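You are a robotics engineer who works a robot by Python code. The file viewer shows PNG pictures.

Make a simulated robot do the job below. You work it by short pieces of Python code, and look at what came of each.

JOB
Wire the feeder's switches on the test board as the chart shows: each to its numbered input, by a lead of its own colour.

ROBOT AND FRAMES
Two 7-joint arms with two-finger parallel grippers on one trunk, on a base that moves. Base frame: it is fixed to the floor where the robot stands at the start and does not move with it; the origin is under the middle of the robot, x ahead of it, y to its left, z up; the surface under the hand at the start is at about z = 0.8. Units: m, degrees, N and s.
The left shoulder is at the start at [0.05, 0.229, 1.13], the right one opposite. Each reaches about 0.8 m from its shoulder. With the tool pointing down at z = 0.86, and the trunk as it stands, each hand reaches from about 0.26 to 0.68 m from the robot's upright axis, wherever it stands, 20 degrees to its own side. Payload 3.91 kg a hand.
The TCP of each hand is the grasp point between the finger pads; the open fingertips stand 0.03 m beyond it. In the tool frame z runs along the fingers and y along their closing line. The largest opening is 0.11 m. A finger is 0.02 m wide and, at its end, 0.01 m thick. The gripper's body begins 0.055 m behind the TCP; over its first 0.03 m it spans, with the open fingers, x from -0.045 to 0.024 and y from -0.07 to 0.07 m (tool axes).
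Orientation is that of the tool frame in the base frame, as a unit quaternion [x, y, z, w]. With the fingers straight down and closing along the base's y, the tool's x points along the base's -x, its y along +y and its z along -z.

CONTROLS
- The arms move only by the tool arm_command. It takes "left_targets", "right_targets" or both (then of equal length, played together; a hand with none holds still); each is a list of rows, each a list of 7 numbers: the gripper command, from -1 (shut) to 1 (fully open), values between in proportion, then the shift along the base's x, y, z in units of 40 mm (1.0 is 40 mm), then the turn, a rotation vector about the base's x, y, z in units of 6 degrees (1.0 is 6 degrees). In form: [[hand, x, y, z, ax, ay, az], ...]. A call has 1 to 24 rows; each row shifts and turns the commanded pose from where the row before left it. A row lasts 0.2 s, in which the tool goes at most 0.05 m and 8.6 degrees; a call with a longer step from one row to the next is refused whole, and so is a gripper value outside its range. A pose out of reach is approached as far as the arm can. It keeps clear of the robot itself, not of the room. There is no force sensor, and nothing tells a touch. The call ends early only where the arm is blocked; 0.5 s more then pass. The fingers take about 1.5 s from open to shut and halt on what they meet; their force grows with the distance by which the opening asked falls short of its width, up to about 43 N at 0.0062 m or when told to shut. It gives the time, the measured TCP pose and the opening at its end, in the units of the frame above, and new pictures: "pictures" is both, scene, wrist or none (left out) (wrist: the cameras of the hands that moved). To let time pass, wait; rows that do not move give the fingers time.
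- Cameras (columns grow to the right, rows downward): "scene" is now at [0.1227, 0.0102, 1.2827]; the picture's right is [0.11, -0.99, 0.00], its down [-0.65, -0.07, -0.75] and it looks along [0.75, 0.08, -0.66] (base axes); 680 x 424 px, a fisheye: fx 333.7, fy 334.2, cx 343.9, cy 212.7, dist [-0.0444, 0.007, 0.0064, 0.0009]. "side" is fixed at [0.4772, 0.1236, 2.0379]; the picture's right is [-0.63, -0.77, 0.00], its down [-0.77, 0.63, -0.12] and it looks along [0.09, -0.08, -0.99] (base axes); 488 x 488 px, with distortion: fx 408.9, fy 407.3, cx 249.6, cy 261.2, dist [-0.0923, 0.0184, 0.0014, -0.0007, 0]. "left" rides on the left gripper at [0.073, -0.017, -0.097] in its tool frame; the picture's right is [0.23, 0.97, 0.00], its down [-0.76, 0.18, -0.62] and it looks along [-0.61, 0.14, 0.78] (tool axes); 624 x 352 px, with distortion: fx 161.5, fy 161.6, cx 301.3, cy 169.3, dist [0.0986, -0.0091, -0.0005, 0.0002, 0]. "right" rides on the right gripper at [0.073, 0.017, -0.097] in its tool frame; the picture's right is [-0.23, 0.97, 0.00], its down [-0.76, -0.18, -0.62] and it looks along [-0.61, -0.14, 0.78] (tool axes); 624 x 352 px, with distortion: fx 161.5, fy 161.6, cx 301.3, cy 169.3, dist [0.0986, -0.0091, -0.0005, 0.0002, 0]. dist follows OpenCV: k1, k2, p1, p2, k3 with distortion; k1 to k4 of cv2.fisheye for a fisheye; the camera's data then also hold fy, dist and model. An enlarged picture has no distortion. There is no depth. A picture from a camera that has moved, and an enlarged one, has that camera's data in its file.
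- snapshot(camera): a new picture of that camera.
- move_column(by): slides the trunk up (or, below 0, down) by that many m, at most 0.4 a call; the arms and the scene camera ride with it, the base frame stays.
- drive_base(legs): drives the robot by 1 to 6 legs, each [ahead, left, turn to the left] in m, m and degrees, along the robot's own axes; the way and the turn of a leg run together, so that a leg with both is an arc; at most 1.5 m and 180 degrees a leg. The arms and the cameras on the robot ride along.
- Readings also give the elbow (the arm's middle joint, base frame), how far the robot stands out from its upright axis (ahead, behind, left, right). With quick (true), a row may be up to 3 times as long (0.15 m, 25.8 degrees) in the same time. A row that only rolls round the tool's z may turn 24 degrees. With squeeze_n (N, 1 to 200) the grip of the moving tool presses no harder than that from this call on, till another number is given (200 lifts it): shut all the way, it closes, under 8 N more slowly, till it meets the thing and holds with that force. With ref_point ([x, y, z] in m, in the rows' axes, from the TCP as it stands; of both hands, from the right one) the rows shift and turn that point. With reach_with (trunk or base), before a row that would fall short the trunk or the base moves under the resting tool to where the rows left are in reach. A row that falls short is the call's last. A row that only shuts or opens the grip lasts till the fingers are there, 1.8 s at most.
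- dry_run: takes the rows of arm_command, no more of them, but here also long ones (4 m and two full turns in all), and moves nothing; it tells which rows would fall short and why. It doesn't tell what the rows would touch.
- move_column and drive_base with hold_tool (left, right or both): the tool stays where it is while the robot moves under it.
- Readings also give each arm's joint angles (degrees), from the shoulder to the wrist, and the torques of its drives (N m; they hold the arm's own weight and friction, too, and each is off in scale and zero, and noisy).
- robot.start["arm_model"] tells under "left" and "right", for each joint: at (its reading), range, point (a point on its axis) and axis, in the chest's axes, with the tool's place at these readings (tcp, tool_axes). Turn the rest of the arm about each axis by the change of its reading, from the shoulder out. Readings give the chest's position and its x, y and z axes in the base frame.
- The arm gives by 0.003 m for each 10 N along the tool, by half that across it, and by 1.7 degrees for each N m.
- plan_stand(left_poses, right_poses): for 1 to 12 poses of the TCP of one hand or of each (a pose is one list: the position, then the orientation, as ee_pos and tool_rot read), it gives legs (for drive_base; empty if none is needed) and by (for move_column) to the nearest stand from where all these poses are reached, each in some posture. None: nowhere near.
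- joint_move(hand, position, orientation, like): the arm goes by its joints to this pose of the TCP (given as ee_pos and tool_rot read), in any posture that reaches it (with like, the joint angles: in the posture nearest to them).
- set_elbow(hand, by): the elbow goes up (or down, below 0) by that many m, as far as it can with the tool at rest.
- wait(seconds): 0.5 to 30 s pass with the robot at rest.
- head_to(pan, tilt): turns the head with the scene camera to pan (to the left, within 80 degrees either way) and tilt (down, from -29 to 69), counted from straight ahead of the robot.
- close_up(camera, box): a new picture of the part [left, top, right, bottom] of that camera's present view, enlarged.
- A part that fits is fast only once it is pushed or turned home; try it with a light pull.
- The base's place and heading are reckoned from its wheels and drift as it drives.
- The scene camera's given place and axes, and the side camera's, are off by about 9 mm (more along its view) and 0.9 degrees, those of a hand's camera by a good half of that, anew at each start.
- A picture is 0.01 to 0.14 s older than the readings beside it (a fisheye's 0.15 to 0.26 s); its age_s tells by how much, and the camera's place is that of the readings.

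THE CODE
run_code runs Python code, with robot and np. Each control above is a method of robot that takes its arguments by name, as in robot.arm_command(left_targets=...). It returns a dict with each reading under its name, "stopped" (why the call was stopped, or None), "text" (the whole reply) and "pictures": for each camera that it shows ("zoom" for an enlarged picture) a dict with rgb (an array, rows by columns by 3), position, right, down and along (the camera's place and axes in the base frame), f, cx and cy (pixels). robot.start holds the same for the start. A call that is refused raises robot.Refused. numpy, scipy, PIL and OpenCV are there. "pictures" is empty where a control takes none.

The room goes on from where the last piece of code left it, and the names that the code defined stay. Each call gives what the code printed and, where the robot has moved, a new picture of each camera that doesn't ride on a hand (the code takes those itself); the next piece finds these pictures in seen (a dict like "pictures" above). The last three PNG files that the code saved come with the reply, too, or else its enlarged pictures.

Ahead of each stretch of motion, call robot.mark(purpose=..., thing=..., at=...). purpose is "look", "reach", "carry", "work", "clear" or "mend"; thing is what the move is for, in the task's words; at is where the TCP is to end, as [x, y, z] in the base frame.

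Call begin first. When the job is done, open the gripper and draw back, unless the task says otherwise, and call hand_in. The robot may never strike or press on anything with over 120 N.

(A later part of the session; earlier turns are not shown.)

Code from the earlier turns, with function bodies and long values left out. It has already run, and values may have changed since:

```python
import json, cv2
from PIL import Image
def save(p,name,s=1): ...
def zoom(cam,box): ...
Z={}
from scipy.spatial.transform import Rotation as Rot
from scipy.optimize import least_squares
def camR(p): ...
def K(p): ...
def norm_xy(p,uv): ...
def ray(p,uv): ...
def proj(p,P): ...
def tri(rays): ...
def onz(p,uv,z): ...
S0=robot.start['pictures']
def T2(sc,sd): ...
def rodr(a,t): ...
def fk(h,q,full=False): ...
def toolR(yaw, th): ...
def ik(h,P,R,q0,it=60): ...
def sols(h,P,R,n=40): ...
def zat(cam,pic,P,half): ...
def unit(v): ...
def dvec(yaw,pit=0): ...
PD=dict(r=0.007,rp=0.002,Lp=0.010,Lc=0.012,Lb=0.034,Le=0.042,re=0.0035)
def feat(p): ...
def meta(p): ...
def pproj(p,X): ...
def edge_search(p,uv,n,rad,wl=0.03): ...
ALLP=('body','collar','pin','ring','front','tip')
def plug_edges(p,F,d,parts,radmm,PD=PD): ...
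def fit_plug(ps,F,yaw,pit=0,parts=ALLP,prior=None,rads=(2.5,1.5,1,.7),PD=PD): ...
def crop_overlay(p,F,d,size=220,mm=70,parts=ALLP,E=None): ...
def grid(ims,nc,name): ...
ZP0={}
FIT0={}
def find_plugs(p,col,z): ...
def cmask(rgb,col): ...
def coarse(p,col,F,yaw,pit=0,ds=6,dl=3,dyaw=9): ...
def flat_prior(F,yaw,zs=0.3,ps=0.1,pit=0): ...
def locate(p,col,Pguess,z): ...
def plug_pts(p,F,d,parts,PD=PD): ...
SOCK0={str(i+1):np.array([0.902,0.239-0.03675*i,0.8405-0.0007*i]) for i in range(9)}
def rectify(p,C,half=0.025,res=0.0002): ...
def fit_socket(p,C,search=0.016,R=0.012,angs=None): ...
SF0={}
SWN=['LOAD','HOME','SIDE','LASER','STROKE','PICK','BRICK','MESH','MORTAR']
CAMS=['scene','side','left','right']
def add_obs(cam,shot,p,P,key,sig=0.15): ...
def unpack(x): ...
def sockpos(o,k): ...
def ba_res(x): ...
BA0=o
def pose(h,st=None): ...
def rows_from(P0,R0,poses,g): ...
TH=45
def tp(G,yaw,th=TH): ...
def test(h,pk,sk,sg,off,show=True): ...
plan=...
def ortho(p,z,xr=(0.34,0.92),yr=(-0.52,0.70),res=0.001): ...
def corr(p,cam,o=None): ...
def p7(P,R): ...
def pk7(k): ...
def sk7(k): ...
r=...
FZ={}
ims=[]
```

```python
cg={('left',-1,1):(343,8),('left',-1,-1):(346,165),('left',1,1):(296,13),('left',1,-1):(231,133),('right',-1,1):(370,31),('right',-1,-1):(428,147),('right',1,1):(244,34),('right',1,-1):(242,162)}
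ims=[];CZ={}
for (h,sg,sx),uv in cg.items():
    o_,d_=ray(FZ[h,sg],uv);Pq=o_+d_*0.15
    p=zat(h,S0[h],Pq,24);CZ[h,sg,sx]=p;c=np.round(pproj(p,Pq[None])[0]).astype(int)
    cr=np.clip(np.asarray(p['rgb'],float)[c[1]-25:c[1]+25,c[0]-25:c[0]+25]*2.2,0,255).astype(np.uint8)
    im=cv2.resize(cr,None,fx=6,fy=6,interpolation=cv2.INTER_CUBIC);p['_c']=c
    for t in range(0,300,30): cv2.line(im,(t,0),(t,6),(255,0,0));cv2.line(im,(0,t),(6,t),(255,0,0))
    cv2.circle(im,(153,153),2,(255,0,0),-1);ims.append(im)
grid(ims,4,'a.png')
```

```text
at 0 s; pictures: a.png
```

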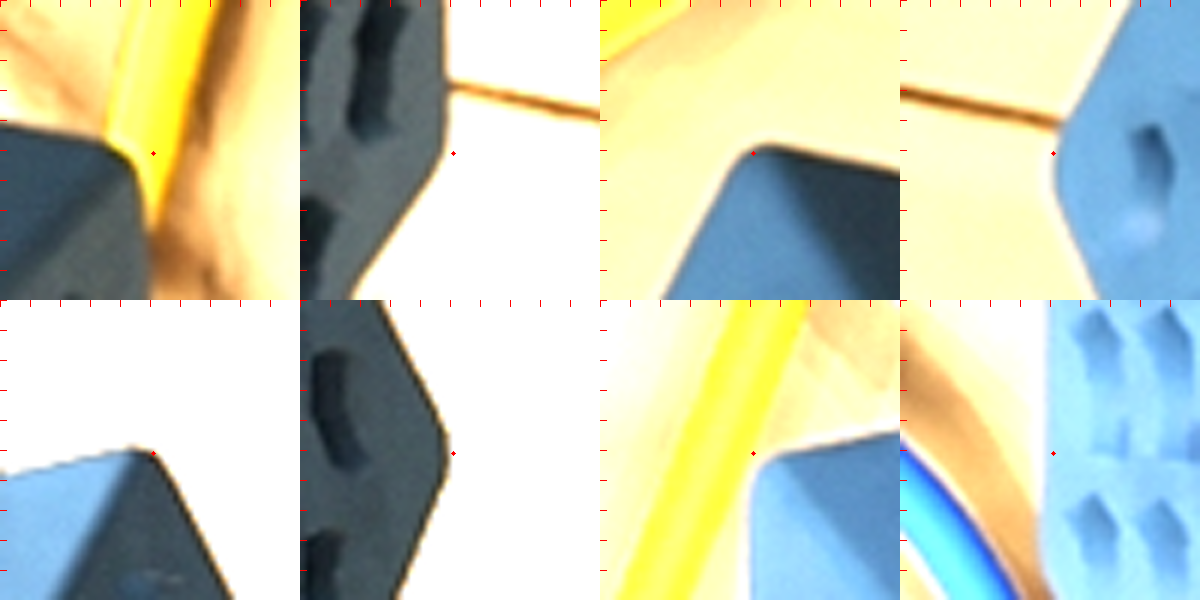

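```python
offs=[(-3,-.5),(-1,.3),(-.5,-2),(-.8,2),(-.5,-1.2),(.3,0),(-.2,.8),(-1.8,18)]
FING={}
for (key,p),o_ in zip(CZ.items(),offs):
    FING[key]=(p['_c']+np.array(o_)-[p['cx'],p['cy']])/p['f']
def meta(p): return {k:v for k,v in p.items() if k!='rgb' and k[0]!='_'}
def nomR(h):
    s=1 if h=='left' else -1
    R=np.array([[.228*s,.9736,0],[-.7605,.177*s,-.6247],[-.608,.144*s,.7808]]).T;U,_,Vt=np.linalg.svd(R);return U@Vt
for h in('left','right'):
    P,R=pose(h);t0=R.T@(S0[h]['position']-P);R0=R.T@camR(S0[h])
    def res(x):
        C=t0+R0@x[:3]/1000;Rc=R0@Rot.from_rotvec(np.radians(x[3:6])).as_matrix();r=[]
        for (hh,sg,sx),n in FING.items():
            if hh!=h: continue
            X=np.array([sx*x[7],sg*x[6],30])/1000;d=unit(Rc@np.r_[n,1]);r.append(np.cross(X-C,d)*1000/(1 if (h,sg,sx)==('right',1,-1) else .15))
        return np.r_[np.concatenate(r),(x[3:6]-BA0[h][3:6])/.15,(x[6]-55.3)/.4,(x[7]-10)/.3]
    s=least_squares(res,np.r_[np.zeros(6),55.3,10]);print(h,s.x,np.sqrt(np.diag(np.linalg.inv(s.jac.T@s.jac))),s.cost,'cam in tool',t0+R0@s.x[:3]/1000,'BA',BA0[h])
```

```text
left [ 1.509   4.288   6.1895 -0.2581 -0.0178  0.1468 55.4165  9.6172] [0.4334 0.4166 1.0214 0.1478 0.1457 0.0743 0.3905 0.1034] 1.1456983616568004 cam in tool [ 0.0691 -0.0133 -0.0957] BA [ 4.5176  0.23    6.7481 -0.2602 -0.0269  0.1706  0.1783]
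right [-2.3652  5.4207 -6.6305  0.1594 -0.0811 -0.1171 55.4146  9.6268] [0.4577 0.4547 1.1052 0.1482 0.1468 0.0918 0.3911 0.1227] 0.9612708563197311 cam in tool [ 0.0736  0.0142 -0.1051] BA [-2.7478  1.4717 -6.0543  0.1712 -0.091  -0.0775  0.0143]
at 0 s; pictures: none, as the robot has not moved
```

```python
f=FIT0['side','Y1a']
robot.mark(purpose='reach',thing='yellow lead for the load guard',at=[float(v) for v in tp(f['F']-0.022*f['d'],f['yaw'])[0]])
r=robot.drive_base(legs=[[0.20,0.07,0.0]]);print(r['text']);D1=r
r=robot.head_to(pan=0,tilt=54);print(r['text']);ST=r
```

```text
clock: 1.9
left_ee_pos: [0.5603, 0.2812, 1.1848]
left_tool_rot: [-0.001, 1.0, -0.001, -0.001]
left_gripper_width: 0.1102
left_joint angles: [118.9, 48.8, -77.8, 106.7, 120.6, -115.2, 67.1]
left_joint torques: [10.52, -1.97, 4.86, -2.12, 0.02, -0.09, -0.06]
left_elbow: [0.4405, 0.5195, 1.2417]
right_ee_pos: [0.5977, -0.0584, 1.167]
right_tool_rot: [-0.001, 1.0, 0.0, 0.0]
right_gripper_width: 0.1099
right_joint angles: [108.6, 32.9, -70.9, 99.2, -67.9, 115.2, -106.0]
right_joint torques: [11.96, -0.02, 3.64, -1.84, 0.05, 0.01, 0.01]
right_elbow: [0.5062, -0.3114, 1.2237]
trunk travel left (down, up): [-0.35, 0.153]
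robot x, y, heading: [0.1989, 0.0664, -0.1]
stands out: [0.441, 0.295, 0.516, 0.449]
chest position: [0.2009, 0.0695, 1.1309]
chest axes: [[1.0, 0.0016, -0.0004], [-0.0016, 1.0, -0.0001], [0.0004, 0.0001, 1.0]]
head pan, tilt: [6.3, 41.0]
clock: 3.1
left_ee_pos: [0.5605, 0.2814, 1.185]
left_tool_rot: [-0.001, 1.0, -0.001, -0.001]
left_gripper_width: 0.1102
left_joint angles: [118.9, 48.9, -77.8, 106.7, 120.6, -115.2, 67.1]
left_joint torques: [10.48, -1.94, 4.91, -2.06, 0.02, -0.04, -0.03]
left_elbow: [0.4405, 0.5195, 1.2417]
right_ee_pos: [0.5979, -0.0584, 1.1671]
right_tool_rot: [-0.001, 1.0, 0.0, 0.0]
right_gripper_width: 0.1099
right_joint angles: [108.6, 32.9, -70.9, 99.2, -67.9, 115.2, -106.0]
right_joint torques: [11.82, -0.43, 3.8, -1.89, 0.08, -0.02, 0.02]
right_elbow: [0.5062, -0.3114, 1.2237]
trunk travel left (down, up): [-0.35, 0.153]
robot x, y, heading: [0.1994, 0.0666, -0.1]
stands out: [0.441, 0.295, 0.516, 0.449]
chest position: [0.2012, 0.0696, 1.1309]
chest axes: [[1.0, 0.0015, 0.0], [-0.0015, 1.0, 0.0], [0.0, 0.0, 1.0]]
head pan, tilt: [-0.1, 54.1]
at 3 s; pictures: scene, side
```

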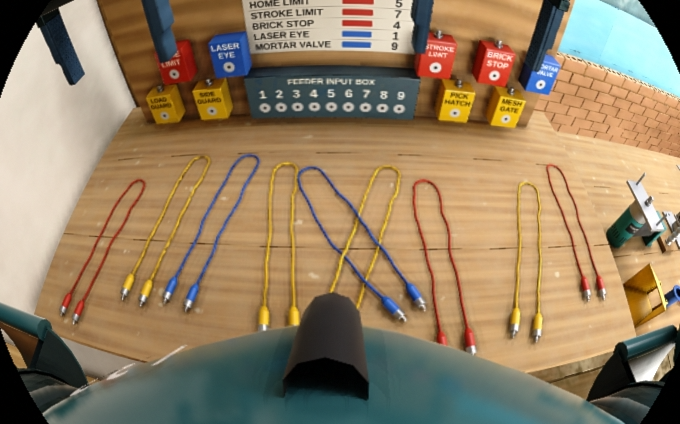

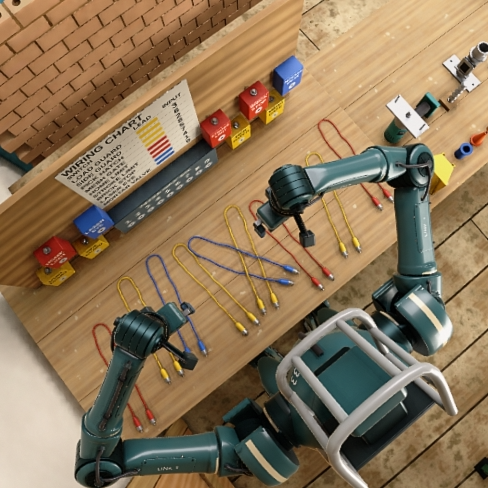

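```python
def snap(cam):
    r=robot.snapshot(camera=cam);return r['pictures'][cam]
r=robot.snapshot(camera='left');print(r.keys());print(r['text'])
S1={c:snap(c) for c in CAMS}
for h in('left','right'):
    P,R=pose(h);print(h,S1[h]['position'],'cam in tool',R.T@(S1[h]['position']-P),np.degrees(Rot.from_matrix(nomR(h).T@R.T@camR(S1[h])).as_rotvec()))
    P,R=pose(h,robot.start);print(h,'start cam in tool',R.T@(S0[h]['position']-P),np.degrees(Rot.from_matrix(nomR(h).T@R.T@camR(S0[h])).as_rotvec()))
print(meta(S1['scene']),meta(D1['pictures']['scene']))
save(S1['left'],'a.png',1.6);save(S1['right'],'b.png',1.6)
```

```text
dict_keys(['stopped', 'text', 'taken', 'pictures'])
taken
left [0.487  0.2644 1.2837] cam in tool [ 0.0737 -0.017  -0.0985] [0.0233 0.0058 0.0073]
left start cam in tool [ 0.0758 -0.0164 -0.0978] [-0.0349  0.1173 -0.0229]
right [ 0.5249 -0.0406  1.2643] cam in tool [ 0.073   0.0179 -0.0972] [ 0.1297  0.0684 -0.0344]
right start cam in tool [ 0.0732  0.0165 -0.0965] [ 0.0442  0.0064 -0.0704]
{'position': array([0.3112, 0.0703, 1.2627]), 'right': array([ 0., -1.,  0.]), 'down': array([-0.8099,  0.    , -0.5866]), 'along': array([ 0.5866,  0.    , -0.8099]), 'f': 333.7, 'cx': 343.9, 'cy': 212.7, 'fy': 334.2, 'dist': array([-0.0444,  0.007 ,  0.0064,  0.0009]), 'model': 'fisheye', 'age_s': 0.191} {'position': array([0.3238, 0.0807, 1.2826]), 'right': array([ 0.111 , -0.9938,  0.0001]), 'down': array([-0.6528, -0.073 , -0.754 ]), 'along': array([ 0.7494,  0.0837, -0.6569]), 'f': 333.7, 'cx': 343.9, 'cy': 212.7, 'fy': 334.2, 'dist': array([-0.0444,  0.007 ,  0.0064,  0.0009]), 'model': 'fisheye', 'age_s': 0.208}
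at 3 s; pictures: a.png, b.png
```

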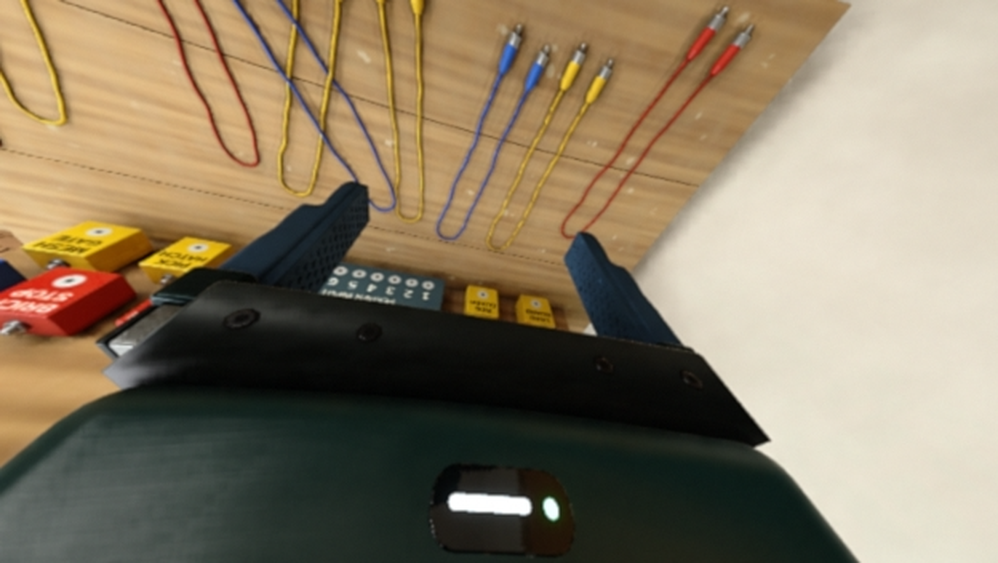

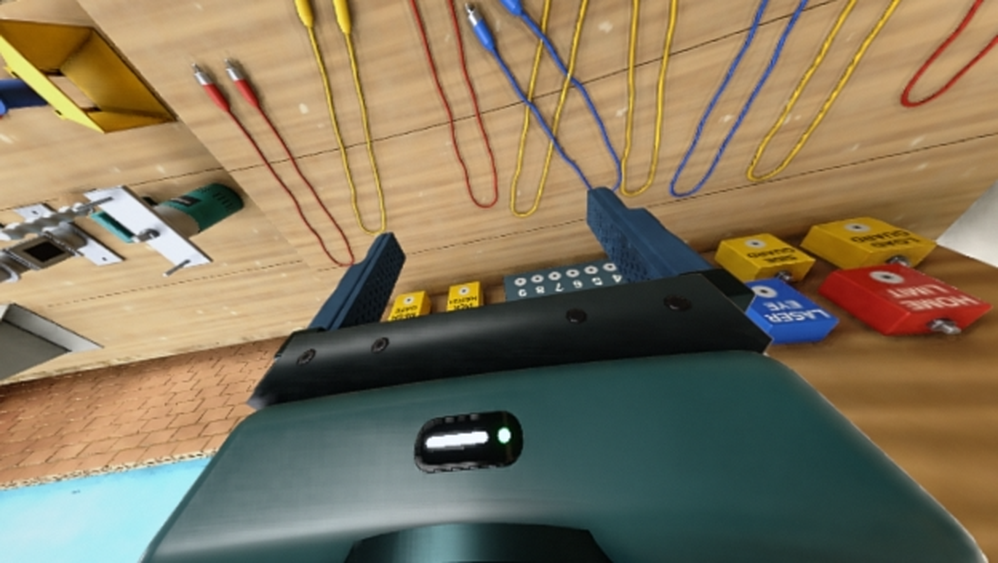

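```python
NOMT={'left':np.array([.073,-.017,-.097]),'right':np.array([.073,.017,-.097])}
def rv(v): return Rot.from_rotvec(np.radians(v)).as_matrix()
def tool_est(h,p,st):
    P,R=pose(h,st);R2=camR(p)@nomR(h).T;Rm=Rot.from_matrix(np.array([R,R2])).mean(weights=[0.4,0.6]).as_matrix()
    return (P+np.array(p['position'])-Rm@NOMT[h])/2,Rm
SHOTS={};OB=[]
def new_shot(name,cam,p,st=None,stance=1):
    if cam in NOMT:
        P,R=tool_est(cam,p,st);SHOTS[name]=dict(cam=cam,C=P+R@NOMT[cam],R=R@nomR(cam),stance=stance)
    else: SHOTS[name]=dict(cam=cam,C=np.array(p['position'],float),R=camR(p),stance=stance)
def add(shot,p,P,key,sig):
    # p: the picture (as used for the fit), P: fitted 3D point in that picture's own camera data
    uv=pproj(p,np.array(P)[None])[0];f=p.get('_f0',p['f']);OB.append(dict(shot=shot,n=(uv-[p['cx'],p['cy']])/f,key=key,sig=sig))
for c in CAMS: new_shot('0'+c,c,S0[c],robot.start,0 if c!='side' else 1)
for (cam,k),f in FIT0.items():
    if (cam,k)!=('side','Y4b'): add('0'+cam,ZP0[cam,k],f['F']-0.012*f['d'],('p',k),0.2)
for (cam,k),f in SF0.items(): add('0'+cam,ZP0[cam,k],f['P'],('s',k),0.1)
CAL=dict(BA0)
def corr(p,cam,st=None,o=None):
    e=(o or CAL)[cam];q={k:v for k,v in p.items() if k!='_R'}
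    if cam in NOMT:
        P,Rt=tool_est(cam,p,st or ST);C=P+Rt@NOMT[cam];R=Rt@nomR(cam);q['_tool']=(P,Rt)
    else: C=np.array(p['position']);R=camR(p)
    q['position']=C+R@e[:3]/1000;R=R@rv(e[3:6]);q['right'],q['down'],q['along']=R.T;q['_R']=R;q['_f0']=p['f'];q['f']=p['f']*(1+e[6]/100)
    if 'fy' in p:q['fy']=p['fy']*(1+e[6]/100)
    return q
def zc_(cam,pic,P,half): return corr(zat(cam,pic,P,half),cam)
def plugF(k): 
    y=FIT0['side',k]['yaw']-0.5;return np.r_[CAL['pl'][k],CAL['zt']]/1000+0.012*dvec(y),y
def run_ba(verbose=True):
    global CAL
    sn=[s for s in SHOTS if SHOTS[s]['cam']!='side'];pk=sorted({b['key'][1] for b in OB if b['key'][0]=='p'});
    def unp(x):
        o={};i=0
        for c in CAMS: o[c]=x[i:i+7];i+=7
        o['zt'],o['bx'],o['byaw'],o['y5'],o['pitch'],o['zl'],o['zu']=x[i:i+7];i+=7
        o['sy']=dict(zip(SWN,x[i:i+9]));i+=9
        o['st']=x[i:i+3];i+=3;o['pad']=x[i:i+3];i+=3
        o['pl']=dict(zip(pk,x[i:i+2*len(pk)].reshape(-1,2)));i+=2*len(pk)
        o['sh']=dict(zip(sn,x[i:].reshape(-1,6)));return o
    N=np.array([b['n'] for b in OB]);SG=np.array([b['sig'] for b in OB]);names=list(SHOTS);SI=np.array([names.index(b['shot']) for b in OB])
    keys=sorted({b['key'] for b in OB});KI=np.array([keys.index(b['key']) for b in OB])
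    def res(x,dataonly=False):
        o=unp(x);RE={c:rv(o[c][3:6]) for c in CAMS};Cs=[];Rs=[];fs=[];Rz=rv([0,0,o['st'][2]])
        NZ=Rot.from_rotvec(np.radians([o['sh'][s][3:] if s in o['sh'] else np.zeros(3) for s in names])).as_matrix()
        for s,nz in zip(names,NZ):
            S=SHOTS[s];e=o[S['cam']];C=S['C']+S['R']@e[:3]/1000;R=nz@S['R']@RE[S['cam']]
            if s in o['sh']: C=C+o['sh'][s][:3]/1000
            if S['stance']==0: C=Rz@C+np.r_[o['st'][:2],0]/1000;R=Rz@R
            Cs.append(C);Rs.append(R);fs.append(1+e[6]/100)
        Ps=np.array([sockpos(o,k) if t=='s' else np.r_[o['pl'][k],o['zt']]/1000 for t,k in keys])
        d=np.einsum('nij,nj->ni',np.array(Rs)[SI],np.c_[N/np.array(fs)[SI][:,None],np.ones(len(N))]);d/=np.linalg.norm(d,axis=1,keepdims=True)
        r=np.cross(Ps[KI]-np.array(Cs)[SI],d)*1000
        if dataonly: return np.linalg.norm(r,axis=1)
        r=(r/SG[:,None]).ravel();r=[np.sign(r)*np.sqrt(8*(np.sqrt(1+r*r/4)-1))]
        for c in CAMS:
            s=1 if c in('scene','side') else .6
            r.append(o[c]/np.array([5*s,5*s,9*s,.52*s,.52*s,.52*s,.15]))
        for s in sn: r.append(o['sh'][s]/np.array([.6,.6,.6,.05,.05,.05]))
        r.append(o['st']/[6,6,.5]);r.append((o['pad']-[9.7,55.3,30])/[.3,.4,.5]);r.append([(o['pitch']-36)/.3])
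        for (h,sg,sx),n in FING.items():
            e=o[h];C=NOMT[h]+nomR(h)@e[:3]/1000;dd=unit(nomR(h)@RE[h]@np.r_[n/(1+e[6]/100),1])
            r.append(np.cross(o['pad']*[sx,sg,1]/1000-C,dd)*1000/(1 if (h,sg,sx)==('right',1,-1) else .15))
        return np.concatenate(r)
    c=CAL;x0=np.r_[np.concatenate([c[k] for k in CAMS]),[c[k] for k in('zt','bx','byaw','y5','pitch','zl','zu')],[c['sy'][k] for k in SWN],c.get('st',np.zeros(3)),c.get('pad',[9.7,55.3,30]),np.concatenate([c['pl'][k] for k in pk]),np.concatenate([c.get('sh',{}).get(s,np.zeros(6)) for s in sn])]
    s=least_squares(res,x0,method='lm');o=unp(s.x);sd=unp(np.sqrt(np.diag(np.linalg.inv(s.jac.T@s.jac))));CAL=o
    if verbose:
        for c in CAMS: print(c,np.round(o[c],2),np.round(sd[c],2))
        print({k:(round(float(o[k]),2),round(float(sd[k]),2)) for k in('zt','bx','byaw','y5','pitch','zl','zu')});print('st',o['st'],'pad',o['pad'],'cost',s.cost,len(OB))
        e=res(s.x,True)
        for n in names[-8:]: print(n,np.round(o['sh'].get(n,np.zeros(6)),2),np.round(e[SI==names.index(n)],2))
S1c={c:corr(S1[c],c) for c in CAMS}
vis={'scene':(['R1a','R1b','Y1a','Y1b','B1a','B1b','B2a','B2b','Y4a','Y4b','R3a','R3b'],[k for k in SOCK0 if k not in('MORTAR',)]),
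'left':(['R1a','R1b','Y1a','Y1b','B1a','B1b'],['1','2','3','4','5','SIDE','LOAD','PICK','MESH','BRICK']),'right':(['R3a','R3b','B2b'],['5','6','7','8','9','PICK','MESH','SIDE','LOAD','LASER','HOME'])}
for cam,(pl,so) in vis.items():
    new_shot('1'+cam,cam,S1[cam],ST);ims=[];half=28 if cam=='scene' else 22
    for k in pl:
        F,y=plugF(k);p=zc_(cam,S1c[cam],F-0.015*dvec(y),half+6);f=locate(p,k[0],F,F[2]);print(cam,k,np.round((f['F']-F)*1000,1),round(f['yaw']-y,1),f['n'])
        ims.append(crop_overlay(p,f['F'],f['d'],200))
        if f['n']>33: add('1'+cam,p,f['F']-0.012*f['d'],('p',k),0.2)
    for k in so:
        C=sockpos(CAL,k);p=zc_(cam,S1c[cam],C,half);f=fit_socket(p,C,0.014);ims.append(f['ov']);print(cam,k,np.round((f['P']-C)*1000,1),round(f['R']*1000,2),f['inl'])
        if f['inl']>.8: add('1'+cam,p,f['P'],('s',k),0.1)
    grid(ims,8,cam+'.png')
run_ba()
```

```text
scene R1a [-1.   0.1  0.1] 0.2 44
scene R1b [-1.1  0.1  0.1] 0.0 45
scene Y1a [-1.4  0.3  0.1] 0.1 45
scene Y1b [-1.4  0.3  0.1] -0.4 43
scene B1a [-1.6  0.1  0.1] 0.3 44
scene B1b [-1.7  0.1  0.1] 0.1 39
scene B2a [-2.2  0.2  0.1] 0.7 42
scene B2b [-2.2  0.1  0.1] 0.7 36
scene Y4a [-2.5  0.2 -0. ] 1.0 45
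scene Y4b [-2.6 -0.7  0. ] 2.6 47
scene R3a [-2.7 -0.4  0.1] 2.0 42
scene R3b [-2.8 -0.6  0.1] 2.0 40
scene 1 [ 0.  -0.1 -1.8] 12.07 1.0
scene 2 [ 0.  -0.  -1.8] 12.06 1.0
scene 3 [ 0.  -0.1 -1.8] 12.07 1.0
scene 4 [ 0.  -0.3 -1.8] 12.07 1.0
scene 5 [ 0.  -0.4 -1.9] 12.09 1.0
scene 6 [ 0.  -0.5 -1.9] 12.07 1.0
scene 7 [ 0.  -0.7 -1.9] 12.08 1.0
scene 8 [ 0.  -0.8 -2. ] 12.08 1.0
scene 9 [ 0.  -0.9 -2. ] 12.08 1.0
scene HOME [ 0.   0.2 -1.5] 12.09 1.0
scene LASER [ 0.   0.1 -1.4] 12.13 1.0
scene SIDE [ 0.   0.2 -1.7] 12.09 1.0
scene STROKE [ 0.  -1.2 -1.6] 12.12 1.0
scene BRICK [ 0.  -1.8 -1.7] 12.15 1.0
scene PICK [ 0.  -1.5 -2.1] 12.15 1.0
scene MESH [ 0.  -2.2 -2.2] 12.16 1.0
scene LOAD [ 0.   0.3 -1.4] 12.06 1.0
left R1a [ 2.6 -1.9 -0.1] 1.0 42
left R1b [ 2.5 -1.6 -0.1] 1.1 42
left Y1a [ 1.8 -1.1 -0. ] 0.7 43
left Y1b [ 1.8 -0.8  0.1] 0.6 43
left B1a [ 1.7 -0.5  0.1] 0.9 40
left B1b [ 1.4 -0.6  0.1] 1.2 34
left 1 [ 0.  -1.2 -0.4] 12.06 1.0
left 2 [ 0.  -1.  -0.5] 12.08 1.0
left 3 [ 0.  -0.8 -0.8] 12.09 1.0
left 4 [ 0.  -0.7 -0.6] 12.09 1.0
left 5 [ 0.  -0.8 -0.9] 12.11 1.0
left SIDE [ 0.  -1.7 -0.2] 12.12 1.0
left LOAD [ 0.  -2.4 -0. ] 12.09 1.0
left PICK [ 0.  -1.  -1.3] 12.19 1.0
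left MESH [ 0.  -1.5 -1.6] 12.21 1.0
left BRICK [ 0.  -1.4 -1.3] 12.19 1.0
right R3a [-0.3  1.3  0. ] 1.1 36
right R3b [-0.3  1.2  0.1] 0.8 44
right B2b [0.1 1.2 0.1] 0.4 47
right 5 [0.  0.8 1.2] 12.03 1.0
right 6 [0.  1.  0.9] 12.0 1.0
right 7 [0.  0.8 0.8] 12.0 1.0
right 8 [0.  0.7 0.7] 12.01 1.0
right 9 [0.  0.9 0.6] 12.01 1.0
right PICK [0.  0.8 0.3] 12.13 1.0
right MESH [ 0.  1. -0.] 12.15 1.0
right SIDE [0.  0.3 1.7] 12.05 1.0
right LOAD [0. 0. 2.] 12.02 1.0
right LASER [0.  0.4 1.4] 12.05 0.85
right HOME [0.  0.1 1.5] 12.01 1.0
scene [ 2.79 -7.03  1.95  0.07  0.01 -0.91  0.04] [0.61 0.84 1.18 0.07 0.05 0.06 0.08]
side [ 4.24 -3.17 19.9  -0.31 -0.63 -0.31  0.07] [0.82 0.87 2.24 0.04 0.04 0.06 0.13]
left [ 2.69  2.96  4.21 -0.19  0.12  0.11  0.01] [0.16 0.38 1.01 0.06 0.05 0.05 0.09]
right [-2.88  5.17 -6.06  0.27 -0.08 -0.19 -0.04] [0.17 0.38 1.07 0.06 0.05 0.05 0.08]
{'zt': (804.96, 1.58), 'bx': (897.06, 1.13), 'byaw': (-0.14, 0.06), 'y5': (97.18, 0.54), 'pitch': (36.04, 0.07), 'zl': (847.99, 1.58), 'zu': (958.05, 1.4)}
st [ 0.4088  1.2077 -0.089 ] pad [ 9.5769 55.3744 30.1016] cost 68.79607896860824 164
0scene [-0.16 -0.19 -0.13 -0.01  0.04 -0.01] [0.14 0.01 0.11 0.06 0.13 0.12 0.04 0.11 0.39 0.02 0.1  0.01 0.13 0.16 0.08 0.2  0.06 0.16 0.04 0.07 0.   0.04 0.01 0.02 0.02 0.07 0.04 0.02 0.04 0.01 0.03
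 0.09 0.03 0.02]
0side [0. 0. 0. 0. 0. 0.] [0.13 0.02 0.1  0.09 0.19 0.41 0.11 0.07 0.42 0.86 0.1  0.1  0.19 0.18 0.17 0.19 0.49 0.1  0.05 0.11 0.09 0.09 0.11 0.13 0.08 0.08 0.01 0.01 0.1  0.12 0.07
 0.09 0.07 0.05 0.05]
0left [ 0.25  0.31 -0.7  -0.02 -0.01 -0.01] [0.08 0.12 0.07 0.09 0.1  0.1  0.09 0.12 0.5  0.3  0.1  0.24 0.02 0.15 0.05 0.07 0.14]
0right [-0.08 -0.11  0.35  0.03  0.01  0.03] [0.16 0.11 0.12 0.08 0.13 0.04 0.54 0.19 0.15 0.24 0.1  0.12 0.04 0.03 0.08 0.12 0.1  0.03 0.07]
1scene [ 0.29  0.13  0.13 -0.   -0.04  0.02] [0.08 0.01 0.16 0.08 0.08 0.11 0.09 0.08 0.17 0.13 0.07 0.12 0.06 0.06 0.02 0.03 0.01 0.02 0.02 0.06 0.07 0.11 0.03 0.02 0.02 0.06 0.03 0.03 0.09]
1left [ 0.18 -0.01  0.52  0.02  0.    0.02] [0.13 0.11 0.1  0.05 0.17 0.04 0.14 0.05 0.16 0.11 0.09 0.08 0.02 0.01 0.08 0.08]
1right [-0.48 -0.05 -0.09 -0.04  0.01 -0.03] [0.06 0.07 0.05 0.12 0.13 0.08 0.14 0.02 0.05 0.11 0.01 0.03 0.06 0.03]
at 3 s; pictures: scene.png, left.png, right.png
```

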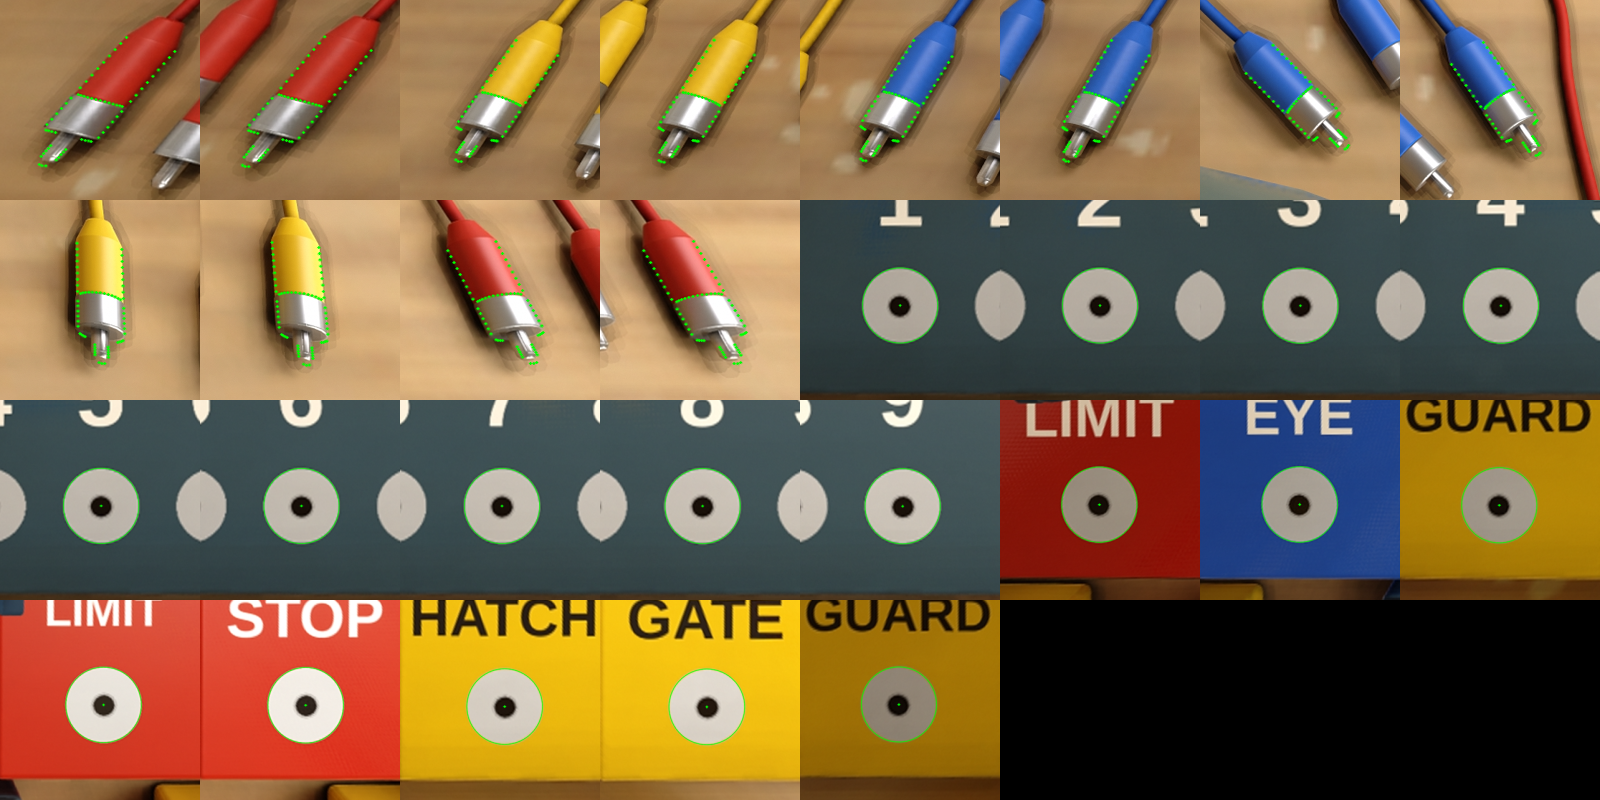

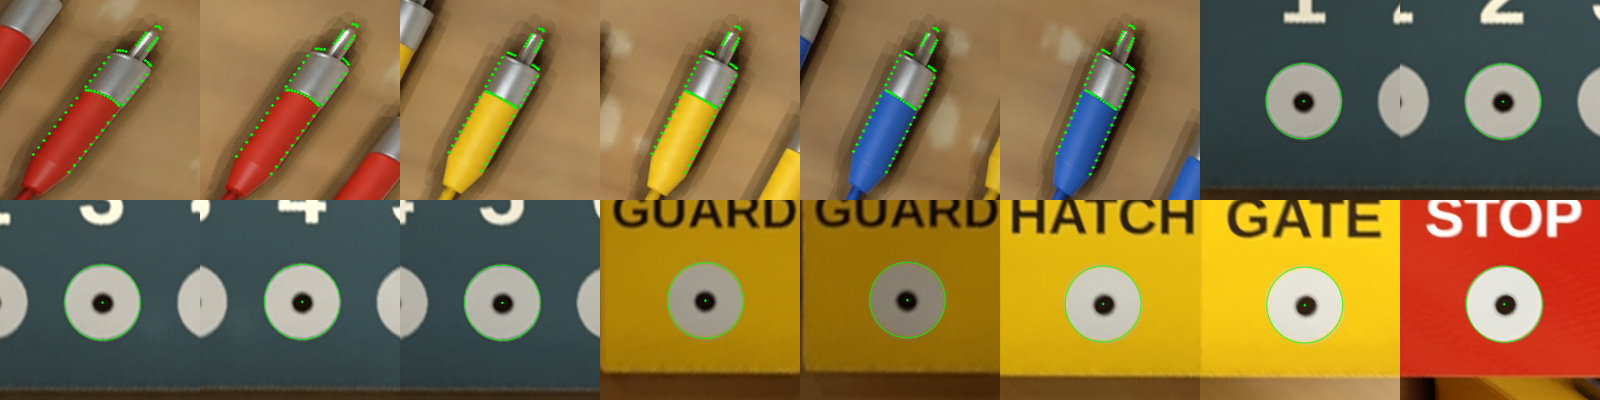

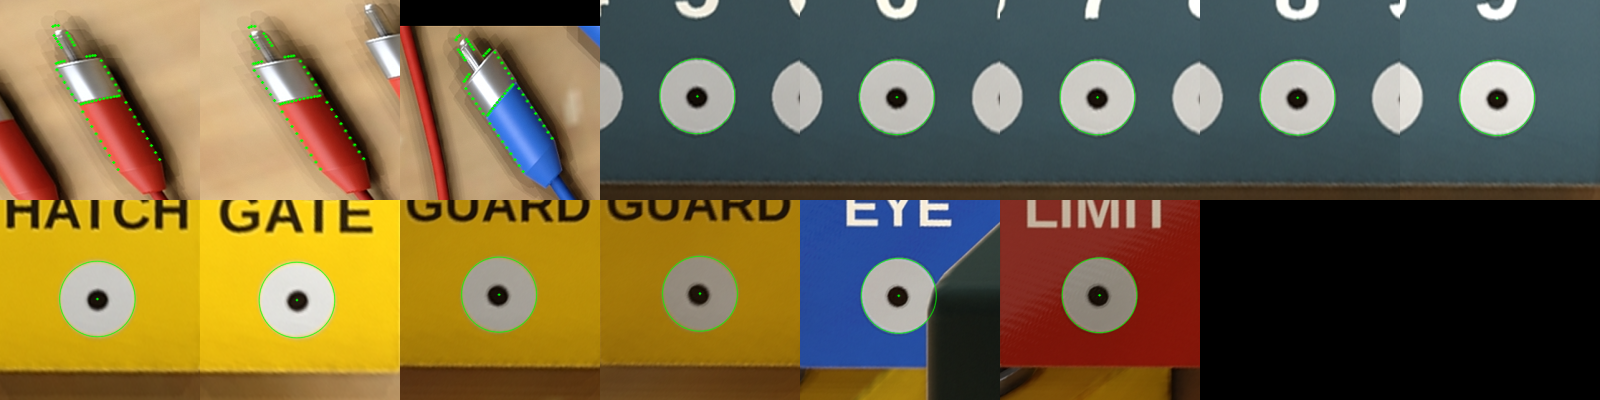

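```python
def gval(w): return w/0.055-1
GO=gval(0.028)
SG_=0.015;UPG=0.0015   # finger tip centre: 15 mm behind the plug's face, 1.5 mm above its axis
def grasp_pose(F,yaw,up=0.0,th=TH): return tp(np.array(F)-SG_*dvec(yaw)+[0,0,UPG+up],yaw,th)
CMD={h:tool_est(h,S1[h],ST) for h in NOMT}
LOG=[]
def sample(fun,n=None,vmax=0.046,amax=8.3,ramp=0.25,nmax=24):
    # fun(s)->(P,R), s in 0..1; rows eased at both ends and evenly spread by cost
    ss=np.linspace(0,1,201);ps=[fun(s) for s in ss]
    c=np.array([max(np.linalg.norm(b[0]-a[0])/vmax,np.degrees(Rot.from_matrix(b[1]@a[1].T).magnitude())/amax) for a,b in zip(ps,ps[1:])])+1e-6
    L=np.r_[0,np.cumsum(c)]
    if n is None: n=min(nmax,max(2,int(np.ceil(L[-1]/(1-ramp)))+1))
    if L[-1]>n: n=int(np.ceil(L[-1]/(1-.1)))
    for rp in np.arange(ramp,-.01,-.01):
        t=(np.arange(n)+.5)/n;v=np.minimum(1,np.minimum(t,1-t)/max(rp,1e-6));v=v/v.sum()*L[-1]
        if v.max()<=1.0: break
    return [fun(s) for s in np.interp(np.cumsum(v),L,ss)]
def bez(pts,s):
    p=[np.array(a,float) for a in pts]
    while len(p)>1: p=[a*(1-s)+b*s for a,b in zip(p,p[1:])]
    return p[0]
def line(a,b,n):
    d=Rot.from_matrix(b[1]@a[1].T).as_rotvec();t=np.arange(1,n+1)/n;t=0.5*t+0.5*t*t*(3-2*t)
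    return [(a[0]+(b[0]-a[0])*s,Rot.from_rotvec(d*s).as_matrix()@a[1]) for s in t]
def dry(h,poses,g=0):
    if len(poses)>24: poses=[poses[i] for i in np.round(np.linspace(0,len(poses)-1,24)).astype(int)]
    return robot.dry_run(**{h+'_targets':rows_from(*CMD[h],poses,g if not hasattr(g,'__len__') else 0)})['text']
def go(h,poses,g,**kw):
    global ST,PIC
    rows=rows_from(*CMD[h],poses,g)
    for i in range(0,len(rows),24):
        r=robot.arm_command(**{h+'_targets':rows[i:i+24]},**kw);ST=r
        if r['stopped']: break
    PIC={c:snap(c) for c in CAMS};e=tool_est(h,PIC[h],ST)
    if r['stopped']: print('STOPPED',r['stopped'],r['text']);CMD[h]=e
    else: CMD[h]=poses[-1]
    err=(e[0]-poses[-1][0])*1000;er=np.degrees(Rot.from_matrix(e[1]@poses[-1][1].T).as_rotvec())
    LOG.append((h,poses[-1],e,dict((k,v) for k,v in r.items() if k!='pictures')))
    print(f"{h} t={r['clock']} rows={len(rows)} tcp={e[0]} err={np.round(err,1)} rot={np.round(er,2)} w={r[h+'_gripper_width']} q={np.round(r[h+'_joint angles']).astype(int).tolist()} chest={r['chest position']}")
    return r
PIC=S1
def mark(pur,thing,P): robot.mark(purpose=pur,thing=thing,at=[float(v) for v in P])
h='right';F,y=plugF('Y4b');y=162.0;print(F,y)
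hov=grasp_pose(F,y,0.035);a=CMD[h];dr=Rot.from_matrix(hov[1]@a[1].T).as_rotvec()
path=sample(lambda s:(bez([a[0],hov[0]+[0.02,0.02,0.13],hov[0]],s),Rot.from_rotvec(dr*min(1,s*1.1)).as_matrix()@a[1]))
t=dry(h,path+[grasp_pose(F,y)]);print(t,len(path))
if t=='every row is in reach':
    mark('reach','yellow lead, plug for the mesh gate',grasp_pose(F,y)[0])
    go(h,path,list(np.interp(np.arange(1,len(path)+1),[0,len(path)*.7],[1,GO])))
    save(PIC[h],'a.png',1.6)
```

```text
[ 0.4167 -0.2398  0.805 ] 162.0
every row is in reach 13
right t=6.3 rows=13 tcp=[ 0.45   -0.2489  0.8613] err=[-1.1  2.1 -1.4] rot=[-0.21 -0.09 -0.03] w=0.0283 q=[84, 75, -108, 112, -65, 95, -128] chest=[0.2011, 0.0696, 1.1305]
at 6 s; pictures: scene, side, a.png
```

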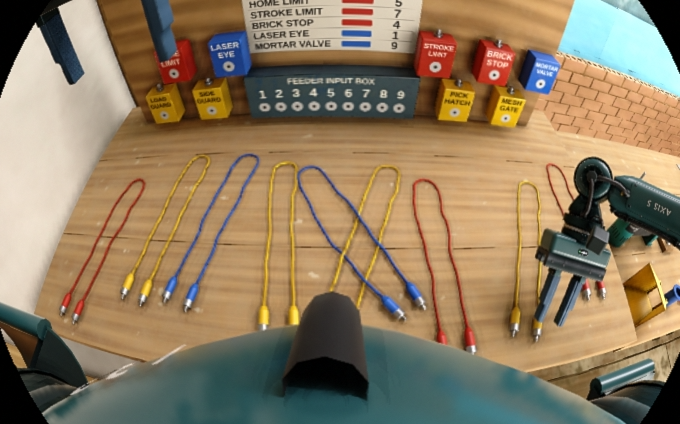

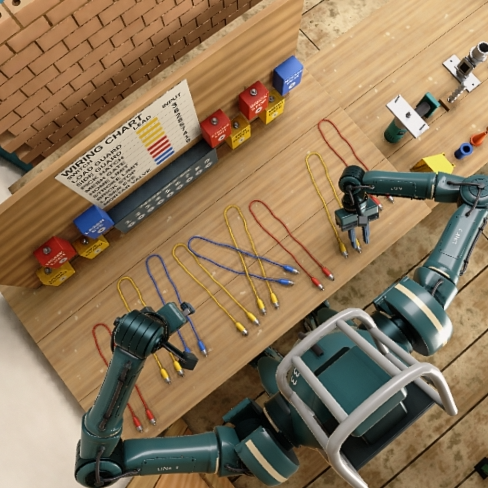

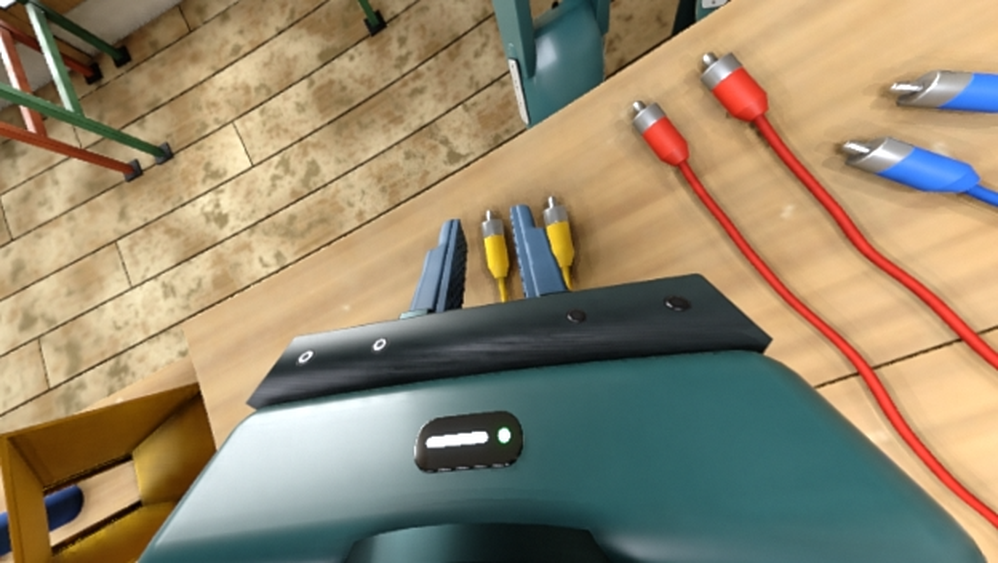

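```python
h='right';pc=corr(PIC[h],h);ims=[];NF={}
for k in('Y4b','Y4a','R2a','R2b','B2a','B2b'):
    F,y=plugF(k);p=zc_(h,pc,F-0.015*dvec(y),26 if k[0]=='Y' else 34);F1,y1,s=coarse(p,k[0],F,y,ds=5,dl=5,dyaw=3)
    f=fit_plug([p],F1,y1,prior=flat_prior(F1,y1),parts=('body','collar','ring','pin'),rads=(1.5,1,.7));NF[k]=(p,f)
    E=plug_edges(p,f['F'],f['d'],ALLP,1.5);X=plug_pts(p,f['F'],f['d'],ALLP)[0];off=((E['e']-pproj(p,X))*E['n']).sum(1)/E['sc'];tg=np.array(E['tags'])
    print(k,np.round((f['F']-F)*1000,1),round(f['yaw'],1),f['n'],{t:round(float(np.median(off[tg==t])),2) for t in ALLP})
    ims.append(crop_overlay(p,f['F'],f['d'],400,65))
grid(ims,3,'a.png')
```

```text
Y4b [-0.6  1.1  0.3] 162.5 41 {'body': 0.4, 'collar': 0.56, 'pin': -0.15, 'ring': 0.0, 'front': -0.87, 'tip': -1.29}
Y4a [-0.5  1.5  0.1] 163.8 42 {'body': -0.03, 'collar': 0.35, 'pin': -0.16, 'ring': -0.02, 'front': -0.83, 'tip': -1.32}
R2a [-0.1  1.9  0.4] 181.2 37 {'body': 0.25, 'collar': 0.43, 'pin': 0.1, 'ring': 0.01, 'front': -0.75, 'tip': -1.2}
R2b [-0.2  1.5  0.1] 182.9 37 {'body': -0.0, 'collar': 0.58, 'pin': -0.27, 'ring': 0.02, 'front': -0.78, 'tip': -1.22}
B2a [0.3 0.9 0.3] 226.1 35 {'body': 0.07, 'collar': 0.24, 'pin': 0.35, 'ring': -0.02, 'front': -0.95, 'tip': -1.11}
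B2b [-0.4  1.9  0.3] 206.6 34 {'body': 0.2, 'collar': 0.6, 'pin': -0.54, 'ring': -0.01, 'front': -0.61, 'tip': -0.6}
at 6 s; pictures: a.png
```

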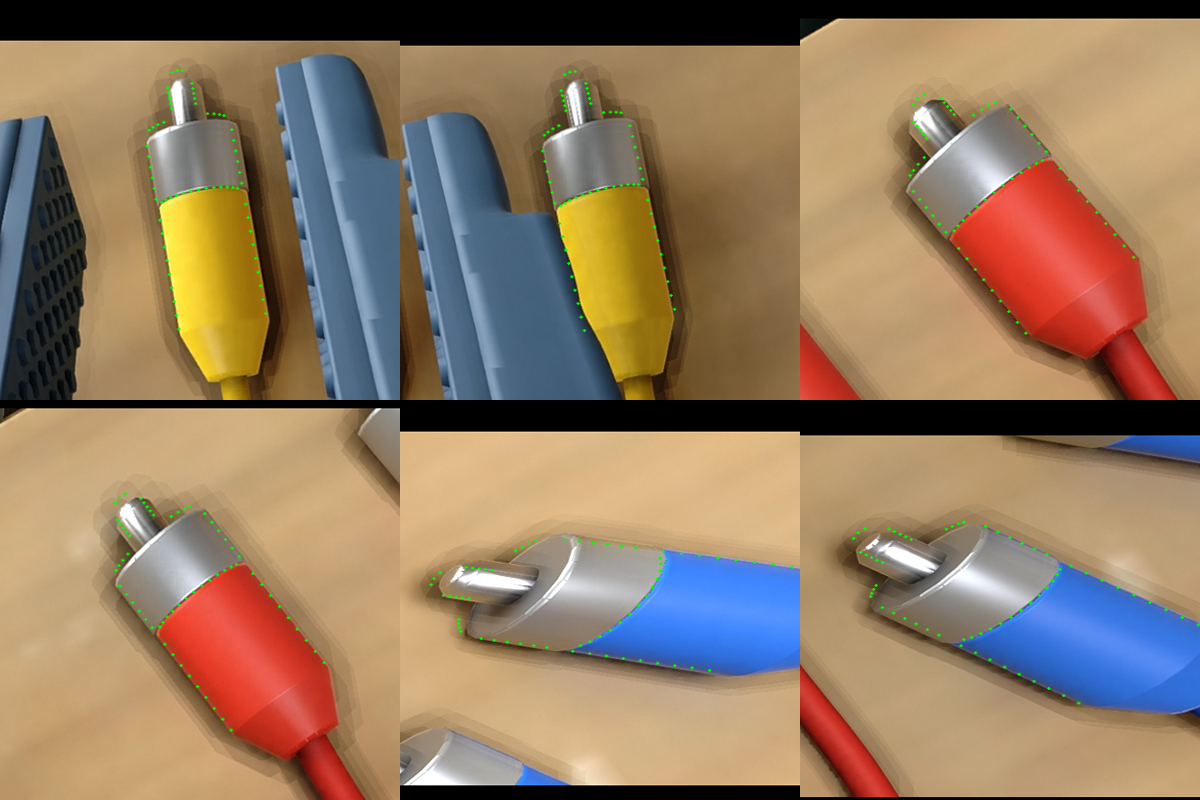

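```python
PD.update(r=0.00725,Lc=0.011,Lp=0.0097,Lb=0.033,rp=0.0021)
for it in range(3):
    offs={t:[] for t in ALLP};ims=[]
    for k,(p,f) in NF.items():
        F1=f['F']-(0.001*f['d'] if it==0 else 0);F1[2]=CAL['zt']/1000
        f=fit_plug([p],F1,f['yaw'],prior=flat_prior(F1,f['yaw'],0.05),rads=(1,.7,.5));NF[k]=(p,f)
        E=plug_edges(p,f['F'],f['d'],ALLP,.8);X=plug_pts(p,f['F'],f['d'],ALLP)[0];off=((E['e']-pproj(p,X))*E['n']).sum(1)/E['sc'];tg=np.array(E['tags'])
        for t in ALLP: offs[t].append(round(float(np.mean(np.clip(off[tg==t],-.7,.7))),2))
        ims.append(crop_overlay(p,f['F'],f['d'],400,65))
    print(offs,[(round(f['yaw'],1),f['n']) for p,f in NF.values()])
    m={t:np.median(v)/1000 for t,v in offs.items()}
    PD['r']+=(m['body']+m['collar'])/2;PD['rp']+=m['pin']
    print(PD)
grid(ims,3,'a.png')
```

```text
{'body': [0.15, -0.2, -0.11, -0.18, -0.12, -0.13], 'collar': [0.28, 0.13, 0.09, 0.19, -0.03, 0.3], 'pin': [-0.04, -0.2, 0.04, 0.04, 0.21, -0.07], 'ring': [-0.02, -0.0, -0.03, -0.03, 0.01, 0.01], 'front': [0.09, 0.05, 0.08, 0.1, -0.24, 0.01], 'tip': [-0.11, -0.22, -0.12, -0.1, -0.05, -0.35]} [(np.float64(162.6), 55), (np.float64(163.1), 53), (np.float64(182.7), 59), (np.float64(183.0), 54), (np.float64(225.5), 53), (np.float64(208.1), 50)]
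{'r': np.float64(0.0072675000000000005), 'rp': np.float64(0.0021), 'Lp': 0.0097, 'Lc': 0.011, 'Lb': 0.033, 'Le': 0.042, 're': 0.0035}
{'body': [0.13, -0.21, -0.13, -0.2, -0.14, -0.16], 'collar': [0.27, 0.17, 0.06, 0.18, -0.05, 0.27], 'pin': [-0.04, -0.2, 0.17, 0.04, 0.21, 0.17], 'ring': [-0.02, -0.0, -0.03, -0.03, 0.0, 0.02], 'front': [0.08, 0.04, 0.08, 0.1, -0.27, -0.01], 'tip': [-0.1, -0.21, -0.12, -0.1, -0.06, -0.35]} [(np.float64(162.6), 55), (np.float64(163.1), 53), (np.float64(182.7), 59), (np.float64(182.9), 54), (np.float64(225.4), 53), (np.float64(208.3), 53)]
{'r': np.float64(0.007280000000000001), 'rp': np.float64(0.002205), 'Lp': 0.0097, 'Lc': 0.011, 'Lb': 0.033, 'Le': 0.042, 're': 0.0035}
{'body': [0.12, -0.21, -0.15, -0.24, -0.15, -0.18], 'collar': [0.27, 0.17, 0.05, 0.14, -0.06, 0.25], 'pin': [-0.08, -0.25, 0.21, 0.06, 0.08, 0.08], 'ring': [-0.02, -0.01, -0.02, -0.03, -0.01, 0.04], 'front': [0.08, 0.05, 0.07, 0.08, -0.31, -0.04], 'tip': [-0.1, -0.19, -0.17, -0.15, -0.12, -0.38]} [(np.float64(162.4), 59), (np.float64(162.8), 52), (np.float64(183.0), 64), (np.float64(183.3), 57), (np.float64(225.7), 54), (np.float64(208.8), 59)]
{'r': np.float64(0.007275000000000001), 'rp': np.float64(0.002275), 'Lp': 0.0097, 'Lc': 0.011, 'Lb': 0.033, 'Le': 0.042, 're': 0.0035}
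at 6 s; pictures: a.png
```

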